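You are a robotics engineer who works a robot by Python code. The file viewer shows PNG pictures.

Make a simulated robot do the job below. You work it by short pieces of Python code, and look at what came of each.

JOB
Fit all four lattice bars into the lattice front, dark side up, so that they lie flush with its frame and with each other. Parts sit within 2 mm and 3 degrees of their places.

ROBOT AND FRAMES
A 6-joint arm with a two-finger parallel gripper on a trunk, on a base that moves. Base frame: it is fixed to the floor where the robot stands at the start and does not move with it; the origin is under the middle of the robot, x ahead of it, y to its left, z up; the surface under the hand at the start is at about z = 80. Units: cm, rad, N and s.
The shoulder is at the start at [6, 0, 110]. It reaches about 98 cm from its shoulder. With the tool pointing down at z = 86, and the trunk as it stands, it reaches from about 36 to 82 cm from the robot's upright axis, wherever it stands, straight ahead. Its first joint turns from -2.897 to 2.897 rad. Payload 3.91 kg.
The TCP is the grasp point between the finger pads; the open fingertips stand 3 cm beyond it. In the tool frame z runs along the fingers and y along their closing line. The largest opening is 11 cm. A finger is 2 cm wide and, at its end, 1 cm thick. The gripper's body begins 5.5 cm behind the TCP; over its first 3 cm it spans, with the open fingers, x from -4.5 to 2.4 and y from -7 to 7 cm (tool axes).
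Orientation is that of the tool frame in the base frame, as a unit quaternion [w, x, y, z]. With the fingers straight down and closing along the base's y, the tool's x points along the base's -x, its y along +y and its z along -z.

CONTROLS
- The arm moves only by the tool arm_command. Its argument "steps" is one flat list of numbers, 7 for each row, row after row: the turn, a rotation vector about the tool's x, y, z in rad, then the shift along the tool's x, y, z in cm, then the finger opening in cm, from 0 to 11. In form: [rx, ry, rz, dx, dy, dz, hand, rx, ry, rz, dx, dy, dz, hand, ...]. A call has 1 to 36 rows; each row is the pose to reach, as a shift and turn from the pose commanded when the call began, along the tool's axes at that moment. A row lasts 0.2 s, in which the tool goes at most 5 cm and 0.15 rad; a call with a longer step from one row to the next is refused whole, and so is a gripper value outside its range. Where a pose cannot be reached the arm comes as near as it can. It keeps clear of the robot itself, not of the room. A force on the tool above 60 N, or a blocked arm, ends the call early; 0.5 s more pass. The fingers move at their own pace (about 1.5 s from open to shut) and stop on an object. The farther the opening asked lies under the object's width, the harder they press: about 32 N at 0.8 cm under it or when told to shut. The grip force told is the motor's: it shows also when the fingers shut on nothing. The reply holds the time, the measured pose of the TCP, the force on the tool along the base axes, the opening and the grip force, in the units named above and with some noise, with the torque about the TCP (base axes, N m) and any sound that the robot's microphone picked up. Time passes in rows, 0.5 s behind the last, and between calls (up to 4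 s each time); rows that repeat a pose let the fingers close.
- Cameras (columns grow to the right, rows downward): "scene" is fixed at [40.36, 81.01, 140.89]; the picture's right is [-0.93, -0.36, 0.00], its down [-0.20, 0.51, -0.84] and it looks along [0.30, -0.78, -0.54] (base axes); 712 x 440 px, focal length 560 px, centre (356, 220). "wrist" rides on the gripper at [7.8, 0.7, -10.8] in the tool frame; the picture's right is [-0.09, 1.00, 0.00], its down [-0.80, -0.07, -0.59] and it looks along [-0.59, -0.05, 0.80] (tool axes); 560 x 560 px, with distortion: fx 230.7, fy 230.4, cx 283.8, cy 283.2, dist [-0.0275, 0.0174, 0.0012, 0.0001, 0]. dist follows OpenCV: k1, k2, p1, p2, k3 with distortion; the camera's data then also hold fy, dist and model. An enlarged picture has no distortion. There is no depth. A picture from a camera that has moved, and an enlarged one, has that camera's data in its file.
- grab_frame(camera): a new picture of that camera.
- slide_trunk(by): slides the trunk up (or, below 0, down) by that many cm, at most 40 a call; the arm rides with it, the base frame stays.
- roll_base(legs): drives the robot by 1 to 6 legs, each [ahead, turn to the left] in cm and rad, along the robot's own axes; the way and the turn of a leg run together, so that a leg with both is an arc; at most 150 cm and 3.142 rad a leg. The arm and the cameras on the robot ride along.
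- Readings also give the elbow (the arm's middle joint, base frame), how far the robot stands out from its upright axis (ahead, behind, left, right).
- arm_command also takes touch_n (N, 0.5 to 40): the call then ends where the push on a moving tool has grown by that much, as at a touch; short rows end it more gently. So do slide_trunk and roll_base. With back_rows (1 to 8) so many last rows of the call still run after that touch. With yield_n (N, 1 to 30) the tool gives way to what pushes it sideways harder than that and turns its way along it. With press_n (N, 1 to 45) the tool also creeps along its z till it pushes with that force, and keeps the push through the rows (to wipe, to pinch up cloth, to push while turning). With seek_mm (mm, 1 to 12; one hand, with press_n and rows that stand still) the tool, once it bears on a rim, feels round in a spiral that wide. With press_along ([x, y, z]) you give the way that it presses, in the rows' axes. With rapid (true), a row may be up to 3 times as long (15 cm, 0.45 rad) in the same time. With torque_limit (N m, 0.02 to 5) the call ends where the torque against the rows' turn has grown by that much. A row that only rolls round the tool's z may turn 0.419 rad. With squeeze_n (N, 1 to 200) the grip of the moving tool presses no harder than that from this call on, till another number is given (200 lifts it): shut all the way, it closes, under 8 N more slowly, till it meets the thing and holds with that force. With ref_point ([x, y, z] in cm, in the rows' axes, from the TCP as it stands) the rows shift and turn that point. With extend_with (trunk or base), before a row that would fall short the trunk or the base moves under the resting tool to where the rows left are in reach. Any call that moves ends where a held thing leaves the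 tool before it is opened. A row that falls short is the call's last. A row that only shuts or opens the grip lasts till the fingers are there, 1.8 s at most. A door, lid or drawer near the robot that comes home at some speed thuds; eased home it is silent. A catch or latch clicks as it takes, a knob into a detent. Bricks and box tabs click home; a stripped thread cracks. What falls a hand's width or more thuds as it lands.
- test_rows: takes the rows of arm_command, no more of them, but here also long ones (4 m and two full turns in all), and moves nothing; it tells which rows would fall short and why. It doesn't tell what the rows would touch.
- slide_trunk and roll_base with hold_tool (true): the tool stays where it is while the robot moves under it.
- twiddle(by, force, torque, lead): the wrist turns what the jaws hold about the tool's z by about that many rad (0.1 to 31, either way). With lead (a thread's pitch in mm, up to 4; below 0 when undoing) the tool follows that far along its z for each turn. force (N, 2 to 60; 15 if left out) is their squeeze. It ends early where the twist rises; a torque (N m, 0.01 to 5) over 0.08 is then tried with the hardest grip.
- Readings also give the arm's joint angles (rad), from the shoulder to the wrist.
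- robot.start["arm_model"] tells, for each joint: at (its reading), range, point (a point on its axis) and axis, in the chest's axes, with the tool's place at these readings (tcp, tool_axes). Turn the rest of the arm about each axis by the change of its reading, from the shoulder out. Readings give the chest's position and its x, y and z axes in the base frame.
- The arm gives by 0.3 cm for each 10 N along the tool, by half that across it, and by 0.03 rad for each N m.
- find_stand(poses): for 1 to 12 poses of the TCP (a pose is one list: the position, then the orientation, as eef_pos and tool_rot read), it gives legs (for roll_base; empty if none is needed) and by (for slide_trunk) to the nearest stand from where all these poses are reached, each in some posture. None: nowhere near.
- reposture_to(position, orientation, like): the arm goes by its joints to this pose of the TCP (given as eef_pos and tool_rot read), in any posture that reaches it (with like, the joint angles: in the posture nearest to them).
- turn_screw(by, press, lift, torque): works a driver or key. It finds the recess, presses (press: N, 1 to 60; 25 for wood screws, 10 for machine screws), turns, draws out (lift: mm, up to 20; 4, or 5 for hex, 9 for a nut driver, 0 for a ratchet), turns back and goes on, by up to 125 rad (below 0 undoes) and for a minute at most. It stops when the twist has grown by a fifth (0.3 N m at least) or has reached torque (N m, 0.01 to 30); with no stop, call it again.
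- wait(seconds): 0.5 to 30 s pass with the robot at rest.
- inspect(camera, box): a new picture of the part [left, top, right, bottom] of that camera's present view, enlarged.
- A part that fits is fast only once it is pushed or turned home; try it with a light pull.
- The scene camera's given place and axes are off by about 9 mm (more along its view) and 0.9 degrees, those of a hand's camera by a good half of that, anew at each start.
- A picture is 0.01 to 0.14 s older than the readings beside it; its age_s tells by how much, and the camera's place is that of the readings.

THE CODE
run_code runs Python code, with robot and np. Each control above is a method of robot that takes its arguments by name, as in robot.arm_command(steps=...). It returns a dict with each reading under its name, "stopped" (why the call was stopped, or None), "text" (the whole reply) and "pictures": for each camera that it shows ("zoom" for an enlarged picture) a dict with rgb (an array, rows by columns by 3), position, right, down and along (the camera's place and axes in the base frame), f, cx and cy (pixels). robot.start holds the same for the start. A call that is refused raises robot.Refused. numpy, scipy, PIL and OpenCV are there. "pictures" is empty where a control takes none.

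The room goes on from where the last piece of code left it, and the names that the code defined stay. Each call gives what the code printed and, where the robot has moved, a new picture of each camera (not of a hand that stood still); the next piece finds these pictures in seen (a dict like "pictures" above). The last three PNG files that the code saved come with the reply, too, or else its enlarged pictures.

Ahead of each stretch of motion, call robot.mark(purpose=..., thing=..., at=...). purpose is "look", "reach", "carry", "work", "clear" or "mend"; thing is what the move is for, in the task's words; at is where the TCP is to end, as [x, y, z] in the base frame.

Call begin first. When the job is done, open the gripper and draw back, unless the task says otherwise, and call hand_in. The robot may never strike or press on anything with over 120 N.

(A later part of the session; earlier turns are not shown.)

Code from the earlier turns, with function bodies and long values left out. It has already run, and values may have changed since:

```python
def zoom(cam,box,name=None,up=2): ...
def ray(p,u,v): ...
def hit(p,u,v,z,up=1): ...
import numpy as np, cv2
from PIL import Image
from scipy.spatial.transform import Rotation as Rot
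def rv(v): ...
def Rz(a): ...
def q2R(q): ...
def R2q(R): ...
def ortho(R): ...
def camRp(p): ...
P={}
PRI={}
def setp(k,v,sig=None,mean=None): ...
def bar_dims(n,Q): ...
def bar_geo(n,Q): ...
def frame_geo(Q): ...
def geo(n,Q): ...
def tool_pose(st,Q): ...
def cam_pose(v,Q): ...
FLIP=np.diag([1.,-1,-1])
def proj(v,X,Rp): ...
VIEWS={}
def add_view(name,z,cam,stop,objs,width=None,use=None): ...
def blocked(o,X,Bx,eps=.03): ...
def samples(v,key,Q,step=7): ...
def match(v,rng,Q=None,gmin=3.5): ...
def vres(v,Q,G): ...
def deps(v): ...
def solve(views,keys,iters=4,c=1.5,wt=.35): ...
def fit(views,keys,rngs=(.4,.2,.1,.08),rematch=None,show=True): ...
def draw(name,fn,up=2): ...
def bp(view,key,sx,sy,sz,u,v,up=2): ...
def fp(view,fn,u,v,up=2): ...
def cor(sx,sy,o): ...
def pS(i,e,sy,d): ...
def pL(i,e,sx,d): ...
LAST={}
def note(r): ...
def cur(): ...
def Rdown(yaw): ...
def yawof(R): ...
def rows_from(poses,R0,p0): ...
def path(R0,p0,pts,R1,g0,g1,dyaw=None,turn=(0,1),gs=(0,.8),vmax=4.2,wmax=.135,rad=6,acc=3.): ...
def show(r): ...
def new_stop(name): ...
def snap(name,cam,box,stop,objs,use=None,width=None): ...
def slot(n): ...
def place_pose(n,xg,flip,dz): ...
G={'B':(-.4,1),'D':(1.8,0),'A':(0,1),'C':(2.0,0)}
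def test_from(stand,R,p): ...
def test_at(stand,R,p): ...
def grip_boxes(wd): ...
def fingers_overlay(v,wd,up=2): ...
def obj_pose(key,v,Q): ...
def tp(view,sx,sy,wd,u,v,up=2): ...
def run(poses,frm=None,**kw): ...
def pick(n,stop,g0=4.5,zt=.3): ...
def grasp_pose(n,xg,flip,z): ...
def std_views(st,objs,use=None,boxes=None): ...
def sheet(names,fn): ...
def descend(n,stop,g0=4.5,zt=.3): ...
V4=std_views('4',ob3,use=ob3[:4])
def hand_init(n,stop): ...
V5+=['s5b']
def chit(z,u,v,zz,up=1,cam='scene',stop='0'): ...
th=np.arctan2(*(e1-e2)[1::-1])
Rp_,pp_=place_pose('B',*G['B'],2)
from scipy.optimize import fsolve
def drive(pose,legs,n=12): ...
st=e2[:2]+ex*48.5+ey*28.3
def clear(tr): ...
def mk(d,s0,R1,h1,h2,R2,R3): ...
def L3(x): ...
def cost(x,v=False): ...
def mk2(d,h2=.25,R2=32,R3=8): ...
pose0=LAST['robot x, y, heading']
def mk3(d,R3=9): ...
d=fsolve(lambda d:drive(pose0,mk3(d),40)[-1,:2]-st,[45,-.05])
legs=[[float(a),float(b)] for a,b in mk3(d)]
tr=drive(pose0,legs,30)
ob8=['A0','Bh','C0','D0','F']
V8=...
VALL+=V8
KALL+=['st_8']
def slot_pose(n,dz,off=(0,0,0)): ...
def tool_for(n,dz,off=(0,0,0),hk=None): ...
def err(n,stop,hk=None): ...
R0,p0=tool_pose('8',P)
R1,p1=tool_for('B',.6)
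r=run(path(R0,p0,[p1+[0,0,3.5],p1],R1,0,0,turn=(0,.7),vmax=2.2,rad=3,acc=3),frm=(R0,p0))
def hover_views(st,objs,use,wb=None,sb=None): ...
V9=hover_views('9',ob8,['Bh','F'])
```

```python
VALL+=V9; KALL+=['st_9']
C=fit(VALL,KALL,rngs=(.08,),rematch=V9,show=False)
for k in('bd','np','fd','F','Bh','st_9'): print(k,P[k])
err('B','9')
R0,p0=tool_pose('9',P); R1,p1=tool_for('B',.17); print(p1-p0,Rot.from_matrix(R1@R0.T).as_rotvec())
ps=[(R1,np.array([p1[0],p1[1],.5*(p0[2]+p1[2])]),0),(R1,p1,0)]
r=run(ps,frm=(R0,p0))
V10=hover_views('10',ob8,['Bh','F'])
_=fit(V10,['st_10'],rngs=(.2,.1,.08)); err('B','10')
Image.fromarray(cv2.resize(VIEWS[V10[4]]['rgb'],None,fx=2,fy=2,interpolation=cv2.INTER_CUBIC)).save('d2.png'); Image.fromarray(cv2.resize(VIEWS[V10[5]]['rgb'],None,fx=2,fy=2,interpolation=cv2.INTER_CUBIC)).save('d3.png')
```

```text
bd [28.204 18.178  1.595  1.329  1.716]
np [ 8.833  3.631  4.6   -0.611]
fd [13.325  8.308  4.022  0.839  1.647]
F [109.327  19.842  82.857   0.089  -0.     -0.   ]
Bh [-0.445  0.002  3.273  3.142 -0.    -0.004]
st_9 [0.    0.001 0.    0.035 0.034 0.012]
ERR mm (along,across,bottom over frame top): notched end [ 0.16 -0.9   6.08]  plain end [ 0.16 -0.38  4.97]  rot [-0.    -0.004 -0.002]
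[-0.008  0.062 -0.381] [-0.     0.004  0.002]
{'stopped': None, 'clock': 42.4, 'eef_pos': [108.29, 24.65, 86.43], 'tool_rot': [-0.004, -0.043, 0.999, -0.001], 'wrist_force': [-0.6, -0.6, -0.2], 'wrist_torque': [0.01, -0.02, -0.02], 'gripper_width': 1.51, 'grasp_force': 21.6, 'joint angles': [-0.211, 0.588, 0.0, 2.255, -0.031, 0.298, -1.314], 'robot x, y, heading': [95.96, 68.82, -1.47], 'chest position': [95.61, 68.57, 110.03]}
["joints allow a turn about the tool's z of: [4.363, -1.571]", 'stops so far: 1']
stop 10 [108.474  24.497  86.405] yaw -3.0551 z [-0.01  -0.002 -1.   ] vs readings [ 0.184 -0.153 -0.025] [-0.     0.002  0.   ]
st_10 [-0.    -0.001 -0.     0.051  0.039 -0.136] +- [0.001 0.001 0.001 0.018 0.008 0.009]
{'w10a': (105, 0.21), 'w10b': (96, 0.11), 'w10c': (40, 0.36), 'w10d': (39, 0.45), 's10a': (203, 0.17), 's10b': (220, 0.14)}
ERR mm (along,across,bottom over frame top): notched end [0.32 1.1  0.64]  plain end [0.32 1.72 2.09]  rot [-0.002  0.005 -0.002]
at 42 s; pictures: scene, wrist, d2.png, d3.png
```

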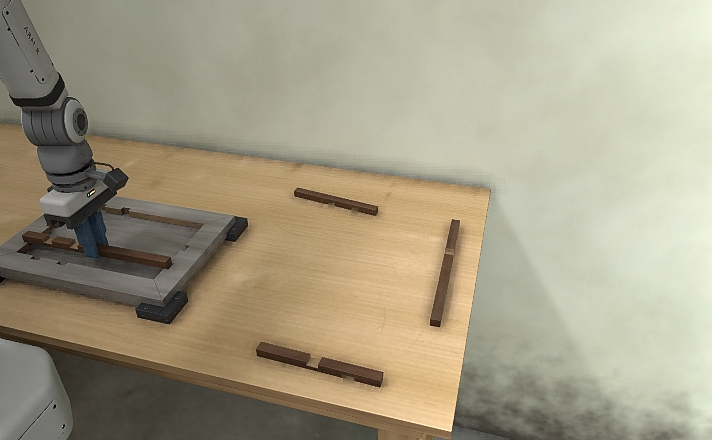

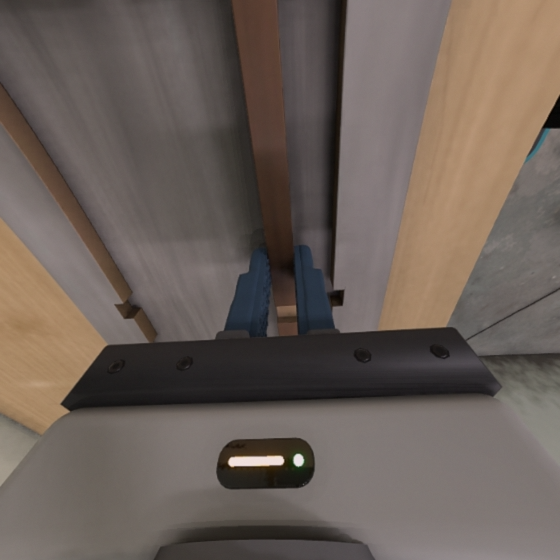

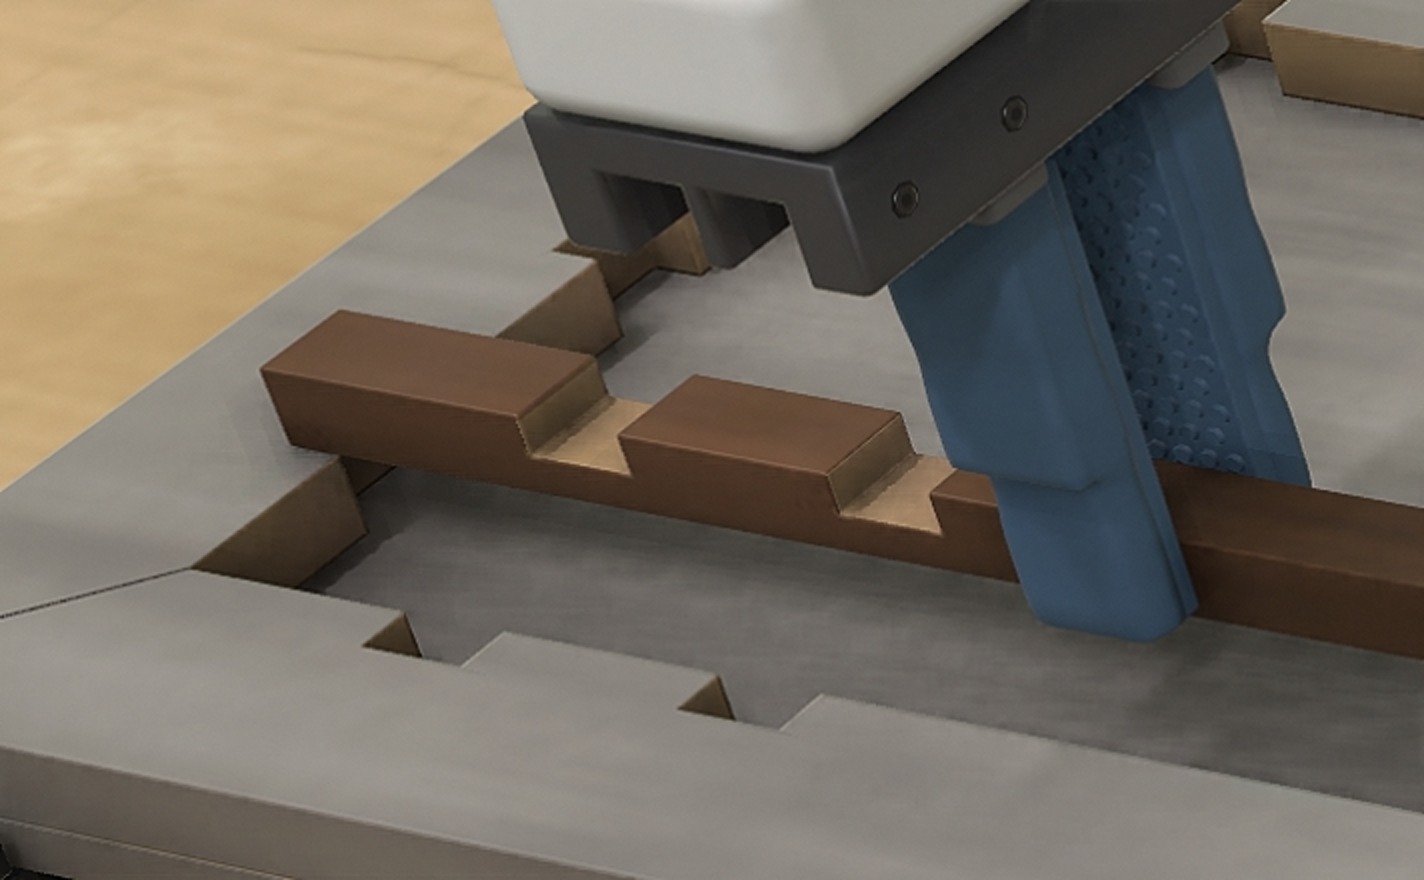

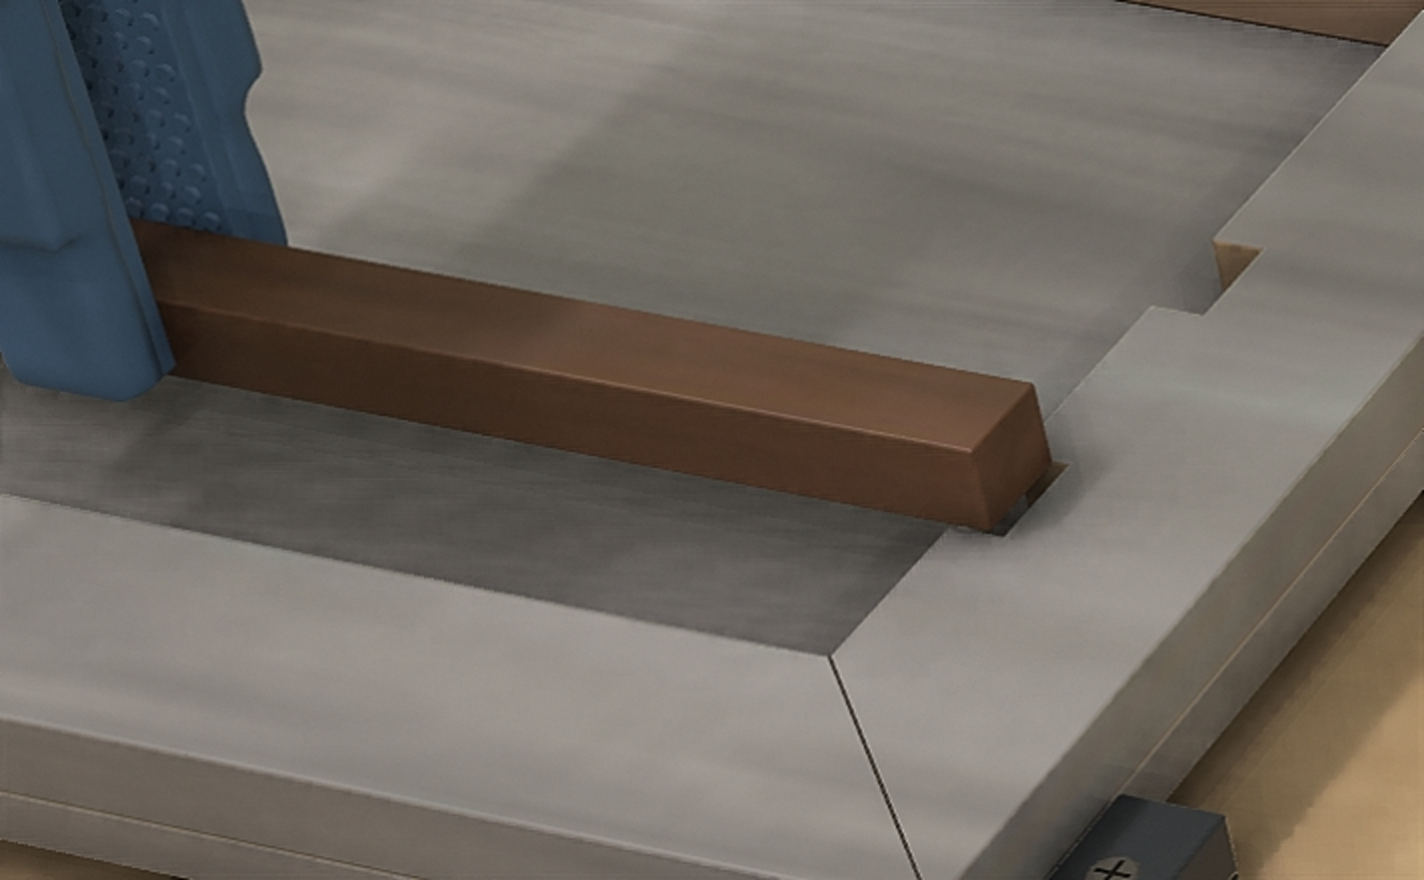

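```python
V11=hover_views('11',ob8,['Bh','F'])
_=fit(V11,['st_11'],rngs=(.2,.1,.08)); err('B','11')
print(tool_pose('10',P)[1],tool_pose('11',P)[1])
```

```text
stop 11 [108.474  24.497  86.405] yaw -3.0551 z [-0.01  -0.002 -1.   ] vs readings [ 0.184 -0.153 -0.025] [-0.     0.002  0.   ]
st_11 [-0.    -0.001 -0.     0.051  0.038 -0.136] +- [0.001 0.001 0.001 0.018 0.008 0.009]
{'w11a': (105, 0.21), 'w11b': (97, 0.11), 'w11c': (40, 0.37), 'w11d': (39, 0.36), 's11a': (203, 0.17), 's11b': (220, 0.14)}
ERR mm (along,across,bottom over frame top): notched end [0.32 1.1  0.63]  plain end [0.33 1.72 2.09]  rot [-0.002  0.005 -0.002]
[108.525  24.536  86.27 ] [108.526  24.535  86.27 ]
at 42 s; pictures: 139_zoom.png, 140_zoom.png, 141_zoom.png
```

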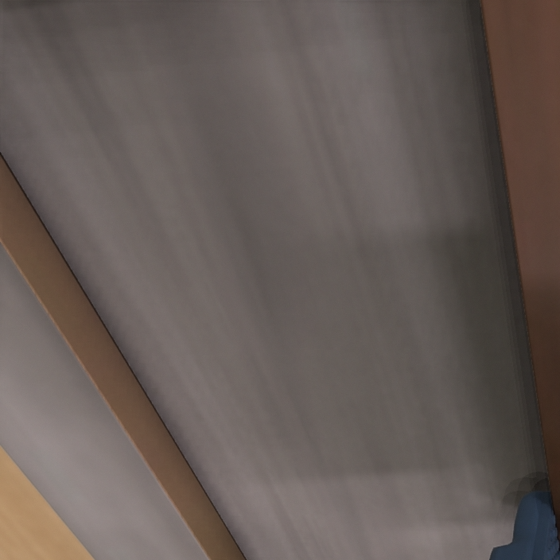

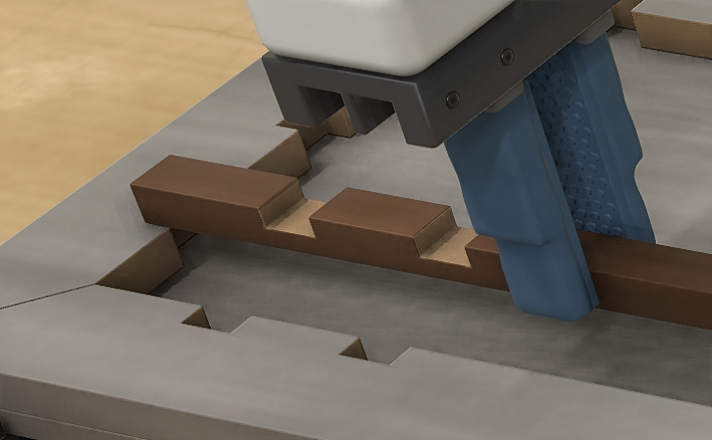

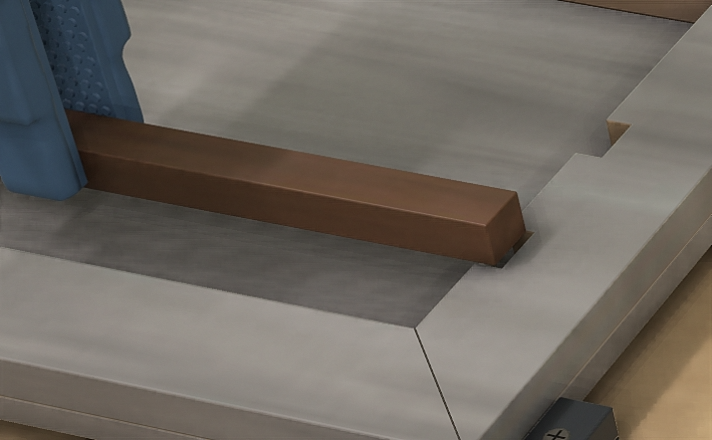

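```python
def feel(n,stop,prof,touch=10,level=.5,hk=None):
    # prof: rows of (along, across, height of the bar's bottom over the frame top), cm, in slot axes
    R0,p0=tool_pose(stop,P); Rs,_=slot_pose(n,0); ps=[]
    for a,c,z in prof:
        o=Rz(slot(n)[1])@np.array([a,c,0]); R,p=tool_for(n,z,(o[0],o[1],0),hk)
        d=Rot.from_matrix(R@R0.T).as_rotvec(); d[:2]*=level; Rn=rv(d)@R0
        q=P[hk or n+'h'][:3]; ps.append((Rn,p+R@q-Rn@q,0))
    return run(ps,frm=(R0,p0),touch_n=touch)
r=feel('B','11',[(0,.10,-.02),(0,.06,-.13),(0,.02,-.16),(0,-.02,-.18),(0,-.06,-.2),(0,-.02,-.32),(0,0,-.6),(0,0,-1.0),(0,0,-1.3),(0,0,-1.5)])
setp('Bh2',P['Bh'],[.2,.05,.2,.01,.02,.03]); ob12=['A0','Bh2','C0','D0','F']
V12=hover_views('12',ob12,['Bh2','F'])
_=fit(V12,['st_12','Bh2'],rngs=(.3,.15,.08)); err('B','12','Bh2')
def big(n,fn): Image.fromarray(cv2.resize(VIEWS[n]['rgb'],None,fx=2,fy=2,interpolation=cv2.INTER_CUBIC)).save(fn)
big(V12[4],'d2.png'); big(V12[5],'d3.png')
```

```text
{'stopped': None, 'clock': 44.7, 'eef_pos': [108.45, 24.49, 85.05], 'tool_rot': [-0.002, -0.046, 0.999, -0.001], 'wrist_force': [1.2, 0.0, 1.5], 'wrist_torque': [0.04, -0.21, -0.02], 'gripper_width': 1.52, 'grasp_force': 21.0, 'joint angles': [-0.206, 0.63, 0.0, 2.244, -0.016, 0.265, -1.339], 'robot x, y, heading': [95.96, 68.82, -1.47], 'chest position': [95.59, 68.61, 110.04]}
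["joints allow a turn about the tool's z of: [4.363, -1.571]", 'stops so far: 1']
stop 12 [108.492  24.387  84.733] yaw -3.0482 z [-0.003 -0.001 -1.   ] vs readings [ 0.042 -0.103 -0.317] [ 0.001 -0.     0.001]
st_12 [-0.001  0.001  0.001  0.012 -0.032  0.04 ] +- [0.002 0.002 0.001 0.031 0.014 0.021]
Bh2 [-0.429  0.007  3.252  3.14   0.001 -0.008] +- [0.037 0.016 0.033 0.002 0.009 0.003]
{'w12a': (98, 0.21), 'w12b': (91, 0.18), 'w12c': (32, 0.38), 'w12d': (32, 0.35), 's12a': (203, 0.27), 's12b': (199, 0.26)}
ERR mm (along,across,bottom over frame top): notched end [ -0.07   0.34 -12.96]  plain end [ -0.07  -0.88 -13.8 ]  rot [-0.001 -0.003  0.004]
at 45 s; pictures: scene, wrist, d2.png, d3.png
```

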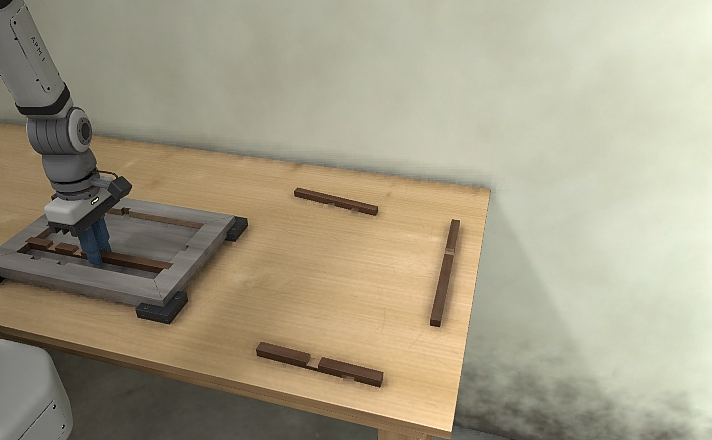

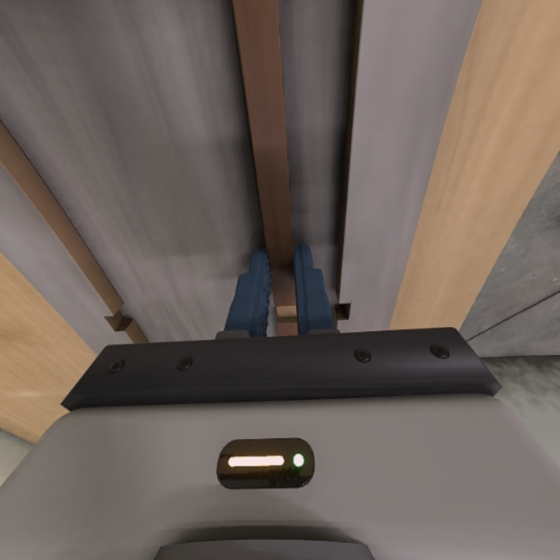

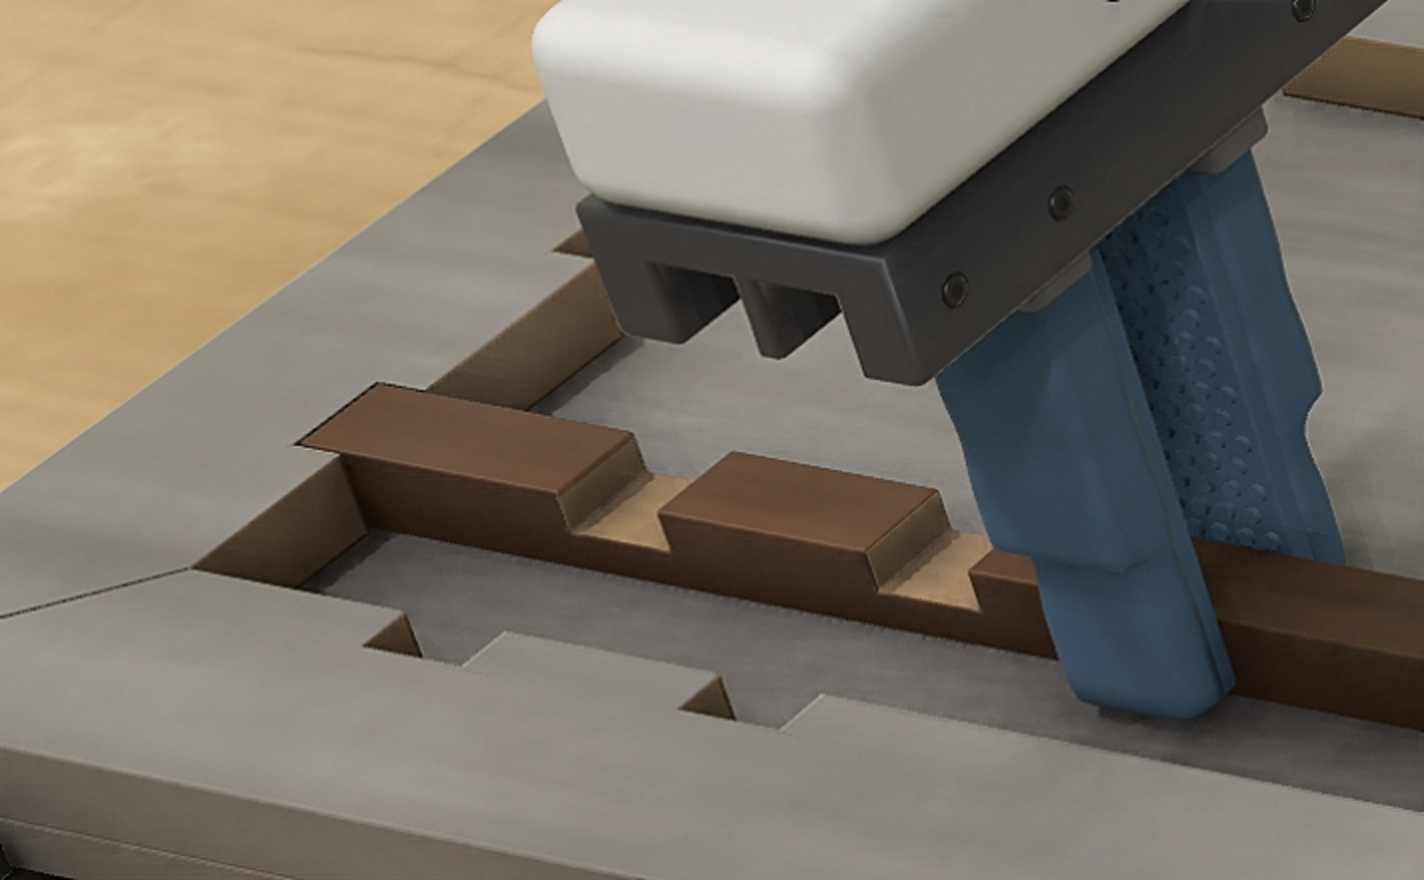

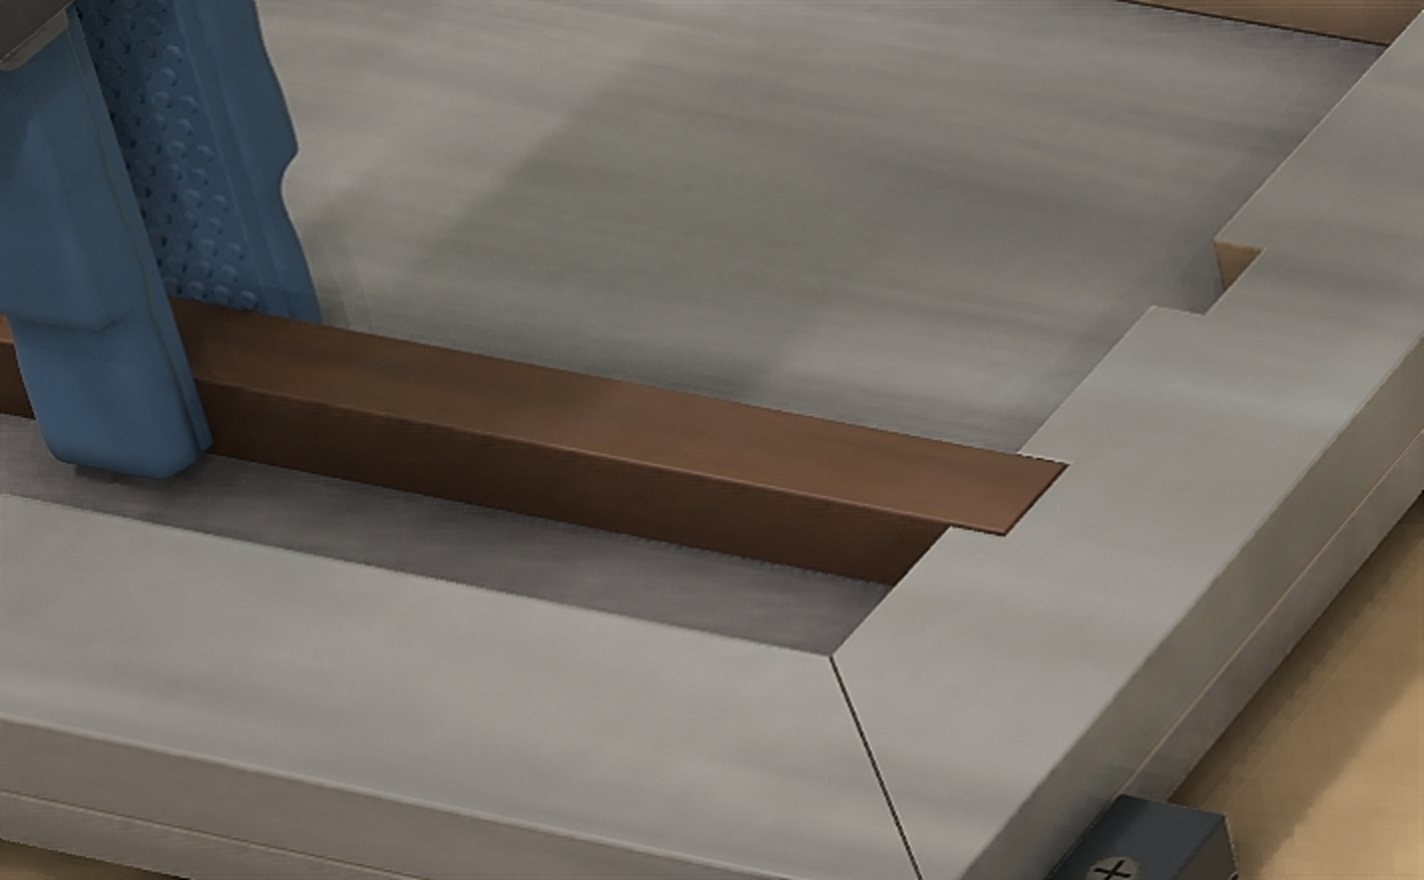

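```python
def leave_and_reach(stop,n,thing_prev,thing,zup=92,dyaw=None,turn=(.12,.92),via=()):
    R0,p0=tool_pose(stop,P)
    Rg,pg=grasp_pose(n,*G[n],P['tz'][0]+3.3)
    robot.mark(purpose='clear',thing=thing_prev,at=[float(p0[0]),float(p0[1]),float(zup)])
    r=run([(R0,p0,2.8)],frm=(R0,p0))
    robot.mark(purpose='reach',thing=thing,at=[float(x) for x in pg])
    ps=path(R0,p0,[[p0[0],p0[1],zup+1],*via,[pg[0],pg[1],zup+1],pg+[0,0,4.5]],Rg,2.8,4.5,dyaw=dyaw,turn=turn,gs=(.15,.5),rad=4.5,acc=3)
    t=robot.test_rows(steps=rows_from(ps,R0,p0))['text']; print(len(ps),t); assert t.startswith('every row')
    return run(ps,frm=(R0,p0))
NAME={'B':'long lattice bar with both notches up','D':'short lattice bar with one notch up and one down','A':'long lattice bar with one notch up and one down','C':'short lattice bar with both notches down'}
r=leave_and_reach('12','D',NAME['B'],NAME['D'])
setp('Bp',[0,P['np'][2],-1.33,0,0,0],[.1,.1,.1,.005,.005,.005])
ob13=['A0','Bp','C0','D0','F']
w=new_stop('13'); PRI['st_13']=(np.zeros(6),np.array([.003,.003,.004,.15,.15,.1]))
V13=std_views('13',ob13,use=['D0','A0'])
for k,b in {'a':[0,205,118,278],'b':[85,225,203,298]}.items(): snap('s13'+k,'scene',b,'13',ob13,use=['Bp','F']); V13.append('s13'+k)
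_=fit(V13,['st_13','Bp'],rngs=(.4,.2,.08)); sheet(V13[:4],'d1.png')
```

```text
{'stopped': None, 'clock': 45.3, 'eef_pos': [108.12, 24.4, 84.75], 'tool_rot': [-0.002, -0.046, 0.999, -0.001], 'wrist_force': [0.3, -0.1, 0.6], 'wrist_torque': [-0.01, 0.03, -0.01], 'gripper_width': 2.8, 'grasp_force': 0.0, 'joint angles': [-0.204, 0.632, 0.0, 2.244, -0.017, 0.265, -1.339], 'robot x, y, heading': [95.96, 68.82, -1.47], 'chest position': [95.61, 68.6, 110.03]}
['mean force: [0.23, 0.3, 1.26]', "joints allow a turn about the tool's z of: [4.363, -1.571]", 'stops so far: 1']
17 every row is in reach
{'stopped': None, 'clock': 49.1, 'eef_pos': [62.65, 31.86, 87.74], 'tool_rot': [0.002, -0.022, 1.0, 0.001], 'wrist_force': [0.3, -0.8, -0.4], 'wrist_torque': [0.01, -0.04, 0.0], 'gripper_width': 4.51, 'grasp_force': 0.0, 'joint angles': [0.932, 0.628, 0.0, 2.075, -0.002, 0.442, -2.445], 'robot x, y, heading': [95.96, 68.82, -1.47], 'chest position': [95.6, 68.59, 110.04]}
["joints allow a turn about the tool's z of: [5.411, -0.524]", 'stops so far: 1']
stop 13 [62.747 31.756 87.562] yaw -3.0952 z [ 0.002  0.004 -1.   ] vs readings [ 0.097 -0.104 -0.178] [0.002 0.002 0.002]
st_13 [ 0.001  0.001 -0.001 -0.126  0.087  0.027] +- [0.002 0.002 0.001 0.021 0.018 0.029]
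Bp [-0.037  4.586 -1.335  0.002  0.001 -0.001] +- [0.06  0.057 0.053 0.002 0.005 0.002]
{'w13a': (74, 0.39), 'w13b': (120, 0.43), 'w13c': (108, 0.33), 'w13d': (93, 0.36), 's13a': (271, 0.22), 's13b': (221, 0.19)}
at 49 s; pictures: scene, wrist, d1.png
```

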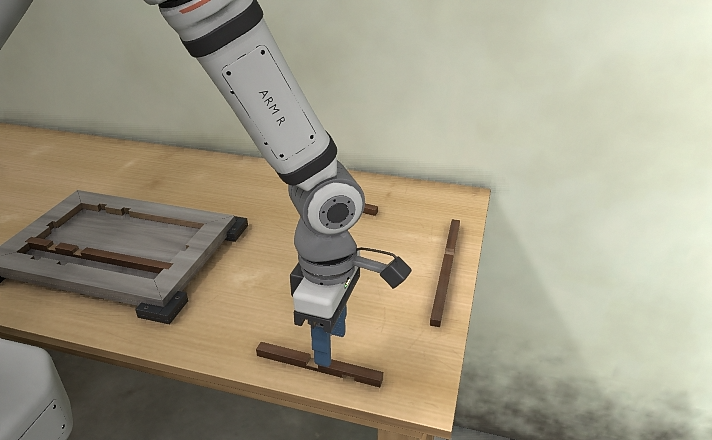

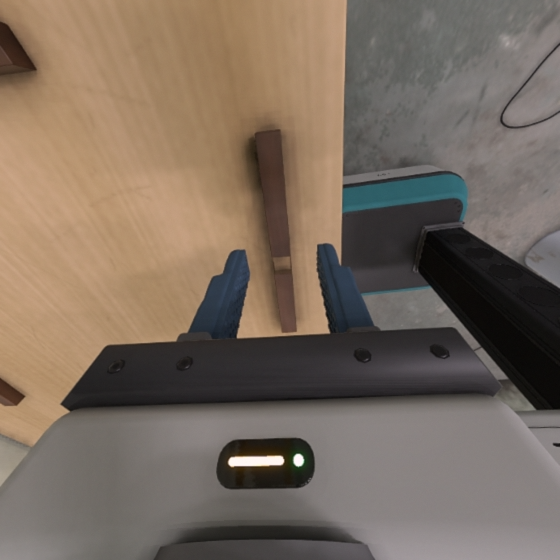

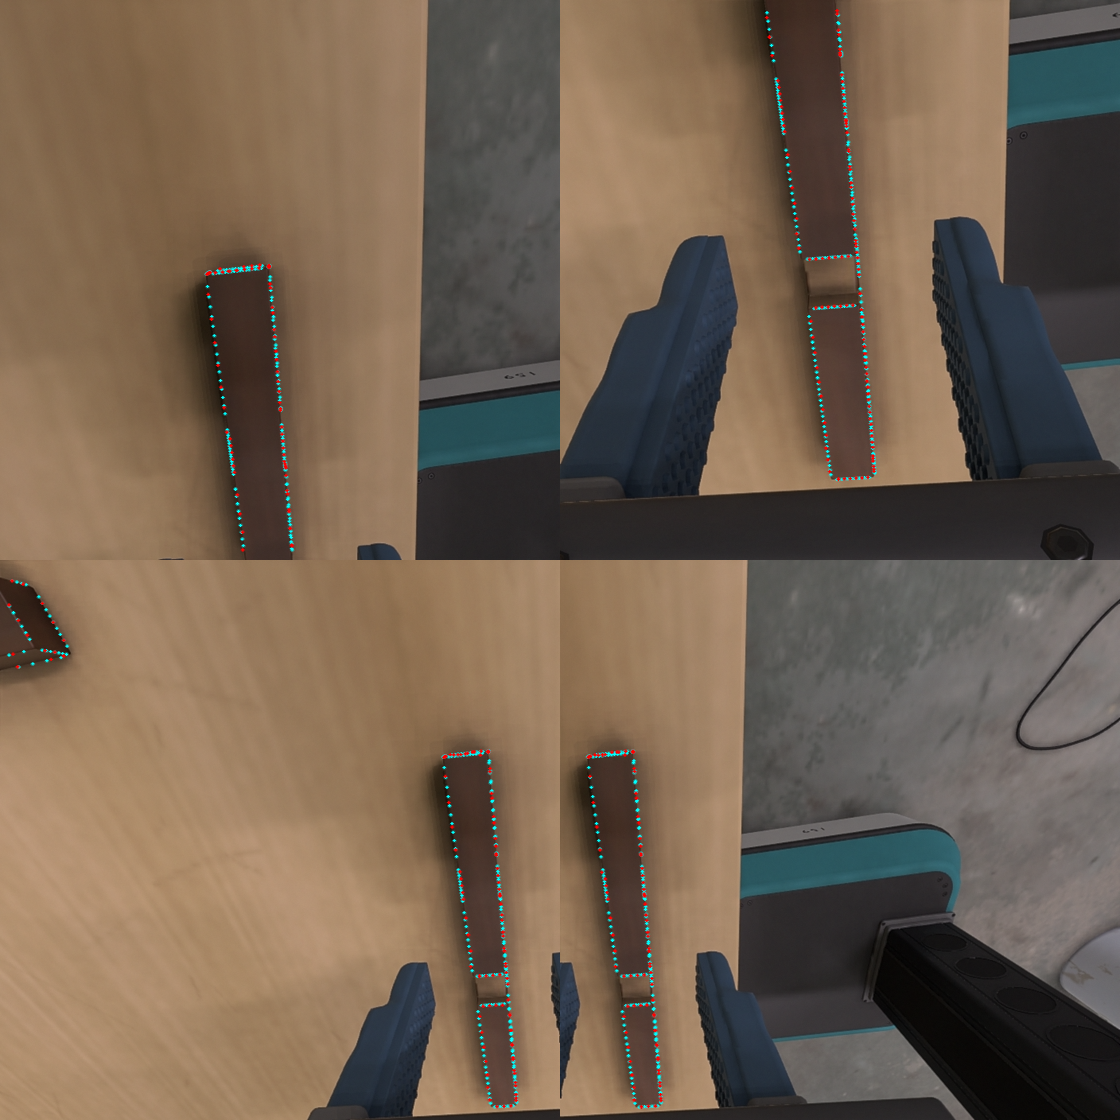

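```python
def grip(n,stop,st2,objs,use):
    r=descend(n,stop)
    assert abs(r['wrist_force'][2])<3 and r['eef_pos'][2]<83.65,'not down freely'
    r=note(robot.arm_command(steps=[0,0,0,0,0,0,0],squeeze_n=22)); show(r)
    w=new_stop(st2); PRI['st_'+st2]=(np.zeros(6),np.array([.003,.003,.004,.15,.15,.1])); hand_init(n,st2)
    V=std_views(st2,objs,use=use); return V
ob14=['A0','Bp','C0','Dh','F']
V14=grip('D','13','14',ob14,['Dh','A0'])
snap('s14','scene',[245,320,395,410],'14',ob14,use=['Dh']); V14.append('s14')
_=fit(V14,['st_14','Dh'],rngs=(.3,.15,.08)); sheet(V14[:4],'d1.png'); _=draw('s14','d2.png'); print(obj_pose('Dh',{'stop':'14'},P))
```

```text
from [62.621 31.843 87.589] to [62.82  31.616 83.165] dyaw 0.004372027200628459
{'stopped': None, 'clock': 50.4, 'eef_pos': [62.81, 31.49, 83.39], 'tool_rot': [-0.003, -0.026, 1.0, 0.0], 'wrist_force': [-0.2, 0.5, 0.4], 'wrist_torque': [-0.01, 0.0, 0.03], 'gripper_width': 4.51, 'grasp_force': 0.0, 'joint angles': [0.923, 0.726, 0.0, 2.068, -0.012, 0.344, -2.435], 'robot x, y, heading': [95.96, 68.82, -1.47], 'chest position': [95.59, 68.59, 110.03]}
["joints allow a turn about the tool's z of: [5.411, -0.524]", 'stops so far: 1']
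{'stopped': None, 'clock': 52.4, 'eef_pos': [62.81, 31.45, 83.44], 'tool_rot': [-0.003, -0.027, 1.0, -0.001], 'wrist_force': [0.5, 1.3, 0.6], 'wrist_torque': [-0.01, 0.01, -0.03], 'gripper_width': 1.48, 'grasp_force': 19.0, 'joint angles': [0.923, 0.726, 0.0, 2.066, -0.012, 0.346, -2.433], 'robot x, y, heading': [95.96, 68.82, -1.47], 'chest position': [95.6, 68.6, 110.03]}
['mean force: [-0.09, -0.12, 0.84]', "joints allow a turn about the tool's z of: [5.411, -0.524]", 'stops so far: 1']
stop 14 [62.92  31.384 83.466] yaw -3.0869 z [-0.006  0.001 -1.   ] vs readings [ 0.11  -0.066  0.026] [ 0.003 -0.     0.001]
st_14 [ 0.     0.001  0.    -0.134  0.169 -0.124] +- [0.003 0.003 0.003 0.031 0.065 0.074]
Dh [-1.851  0.015  3.413  0.003  0.     0.011] +- [0.011 0.018 0.029 0.002 0.009 0.005]
{'w14a': (87, 0.21), 'w14b': (75, 0.32), 'w14c': (73, 0.2), 'w14d': (73, 0.18), 's14': (123, 0.13)}
(array([[-0.998,  0.058, -0.004],
       [-0.058, -0.998, -0.002],
       [-0.004, -0.001,  1.   ]]), array([64.611, 31.673, 79.917]))
at 52 s; pictures: scene, wrist, d1.png, d2.png
```

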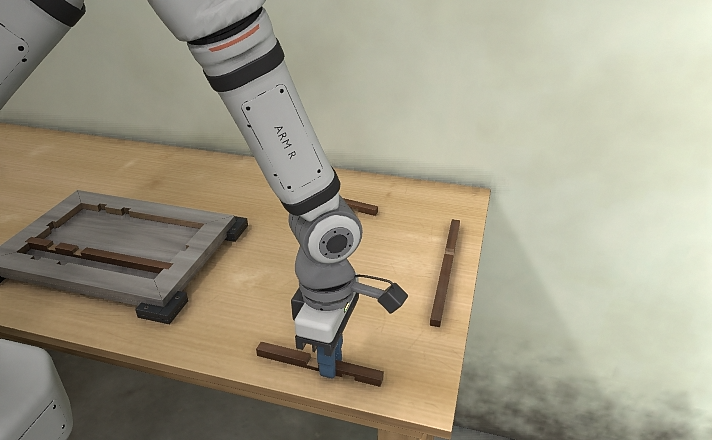

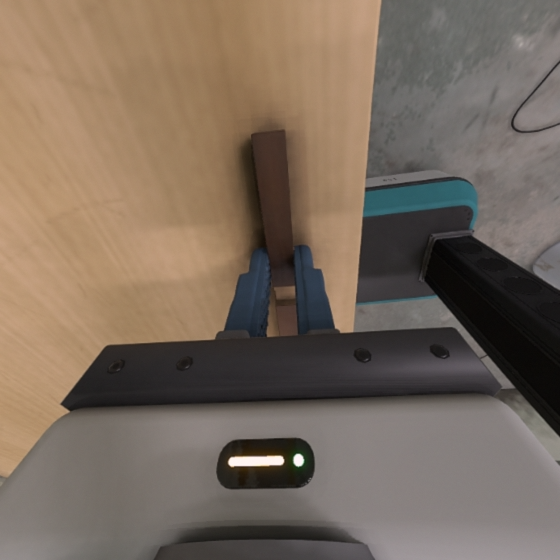

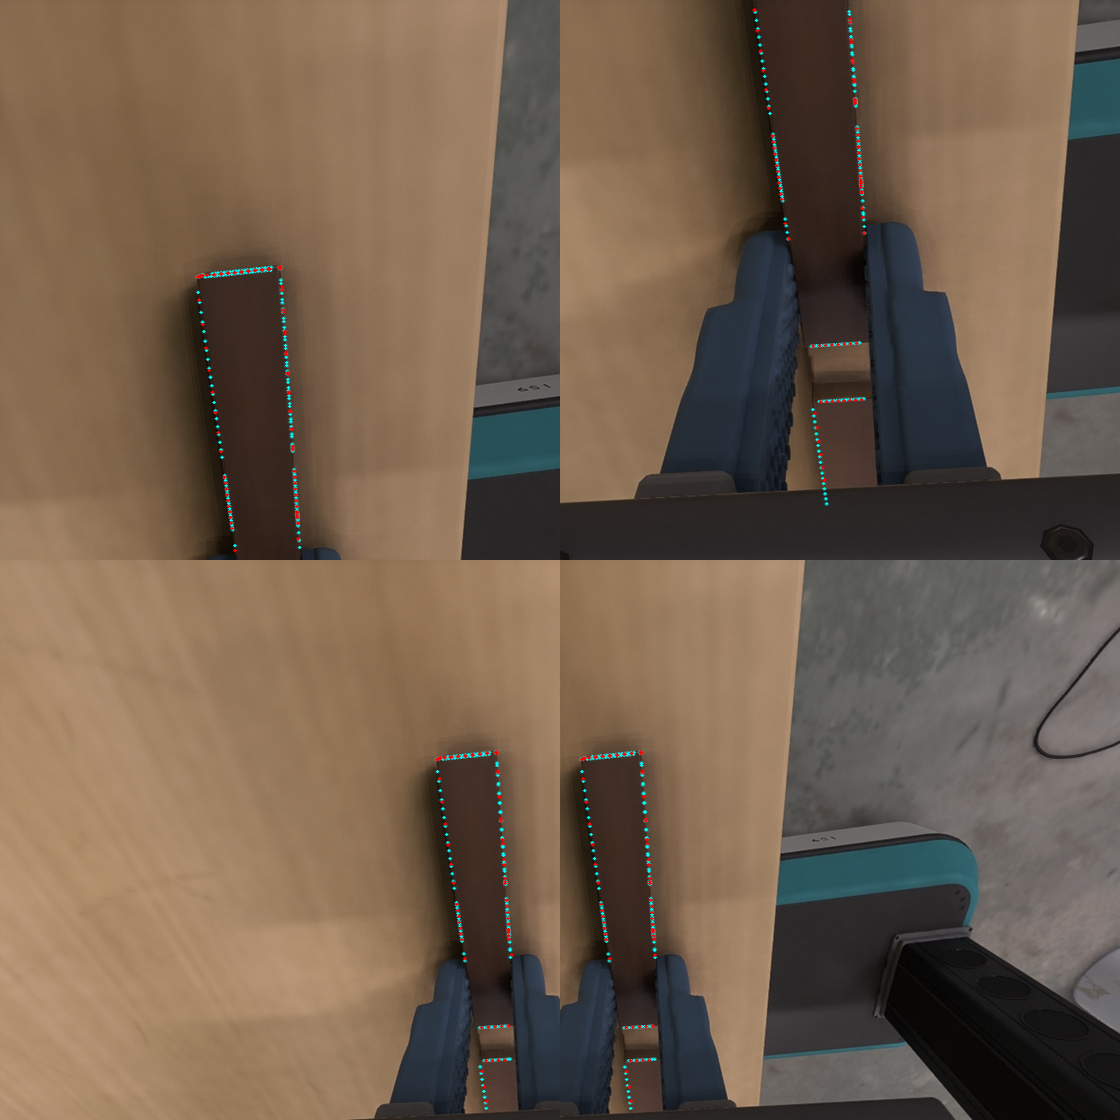

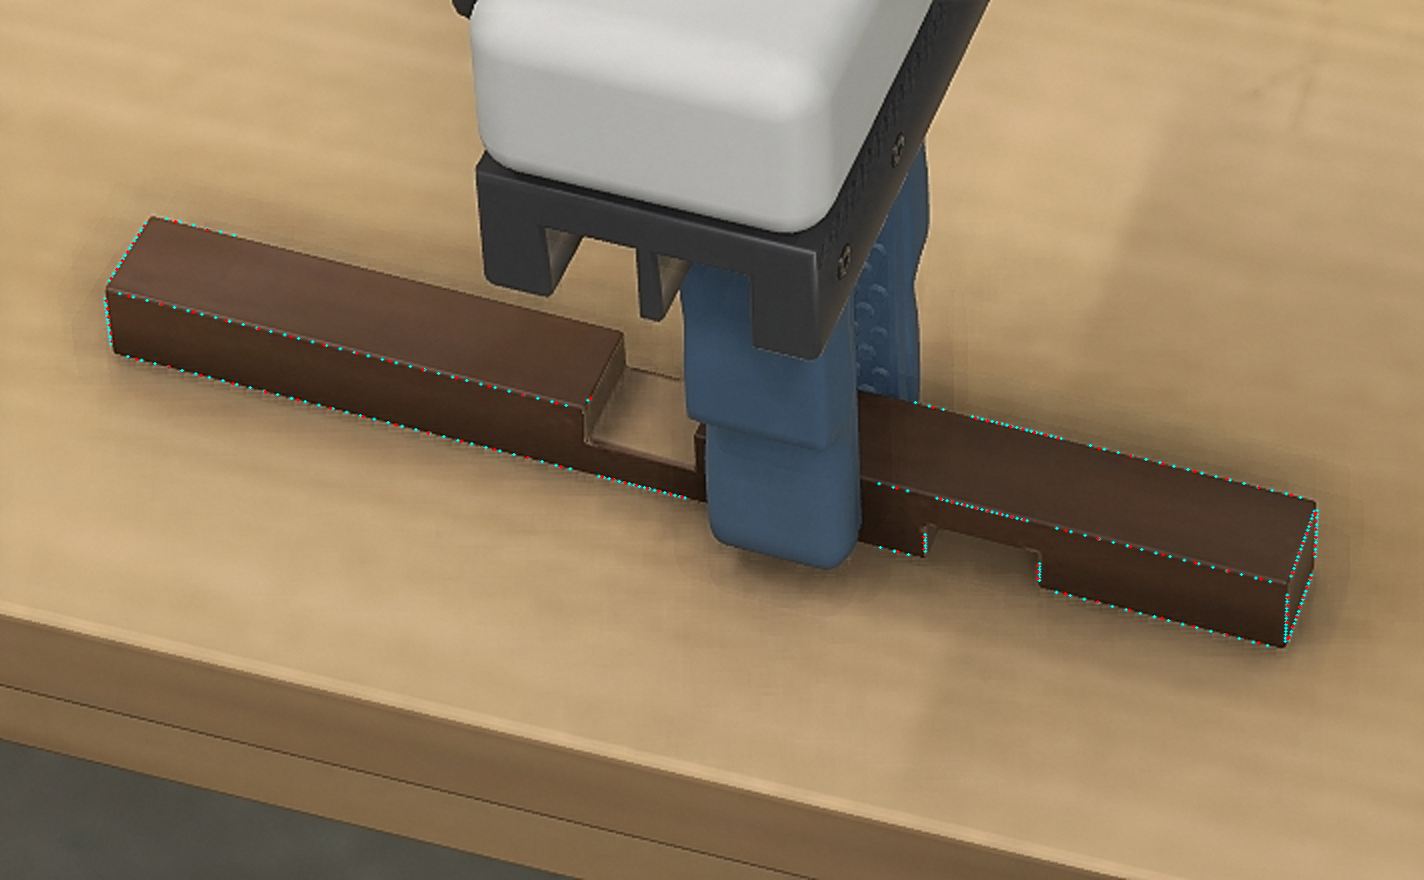

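```python
def carry(n,stop,zup=92,dz=.5,dyaw=None,turn=(.1,.9),via=()):
    R0,p0=tool_pose(stop,P); R1,p1=tool_for(n,dz)
    robot.mark(purpose='carry',thing=NAME[n],at=[float(x) for x in tool_for(n,-1.35)[1]])
    ps=path(R0,p0,[[p0[0],p0[1],zup],*via,[p1[0],p1[1],zup+1],p1],R1,0,0,dyaw=dyaw,turn=turn,rad=4.5,acc=3.5)
    t=robot.test_rows(steps=rows_from(ps,R0,p0))['text']; print(len(ps),t,'aim',p1); assert t.startswith('every row')
    return run(ps,frm=(R0,p0))
r=carry('D','14')
V15=hover_views('15',ob14,['Dh','Bp','F'],wb={'a':[190,60,370,240],'b':[200,190,380,370],'c':[20,60,280,320],'d':[290,60,500,270]},sb={'a':[0,205,118,278],'b':[45,175,163,248]})
_=fit(V15,['st_15','Dh'],rngs=(.3,.15,.08)); err('D','15')
sheet(V15[:4],'d1.png'); _=draw(V15[4],'d2.png'); _=draw(V15[5],'d3.png')
```

```text
22 every row is in reach aim [117.955  22.43   86.79 ]
{'stopped': None, 'clock': 57.2, 'eef_pos': [118.04, 22.21, 87.15], 'tool_rot': [-0.001, 0.677, 0.736, 0.005], 'wrist_force': [-0.1, 0.1, 0.5], 'wrist_torque': [0.01, 0.01, -0.02], 'gripper_width': 1.48, 'grasp_force': 19.0, 'joint angles': [-0.387, 0.644, 0.0, 2.066, 0.021, 0.436, 0.389], 'robot x, y, heading': [95.96, 68.82, -1.47], 'chest position': [95.62, 68.58, 110.04]}
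["joints allow a turn about the tool's z of: [2.618, -3.316]", 'stops so far: 1']
stop 15 [118.061  22.207  87.048] yaw 1.6534 z [ 0.007  0.008 -1.   ] vs readings [ 0.021 -0.003 -0.102] [-0.001 -0.002 -0.001]
st_15 [ 0.    -0.    -0.     0.116 -0.015 -0.074] +- [0.002 0.002 0.001 0.012 0.011 0.016]
Dh [-1.832 -0.006  3.408  0.     0.002  0.005] +- [0.008 0.015 0.019 0.002 0.009 0.003]
{'w15a': (278, 0.35), 'w15b': (182, 0.32), 'w15c': (166, 0.31), 'w15d': (105, 0.35), 's15a': (312, 0.2), 's15b': (155, 0.2)}
ERR mm (along,across,bottom over frame top): notched end [-2.49 -2.55  7.16]  plain end [-2.49 -1.45  6.73]  rot [-0.006 -0.002 -0.006]
at 57 s; pictures: scene, wrist, d1.png, d2.png, d3.png
```

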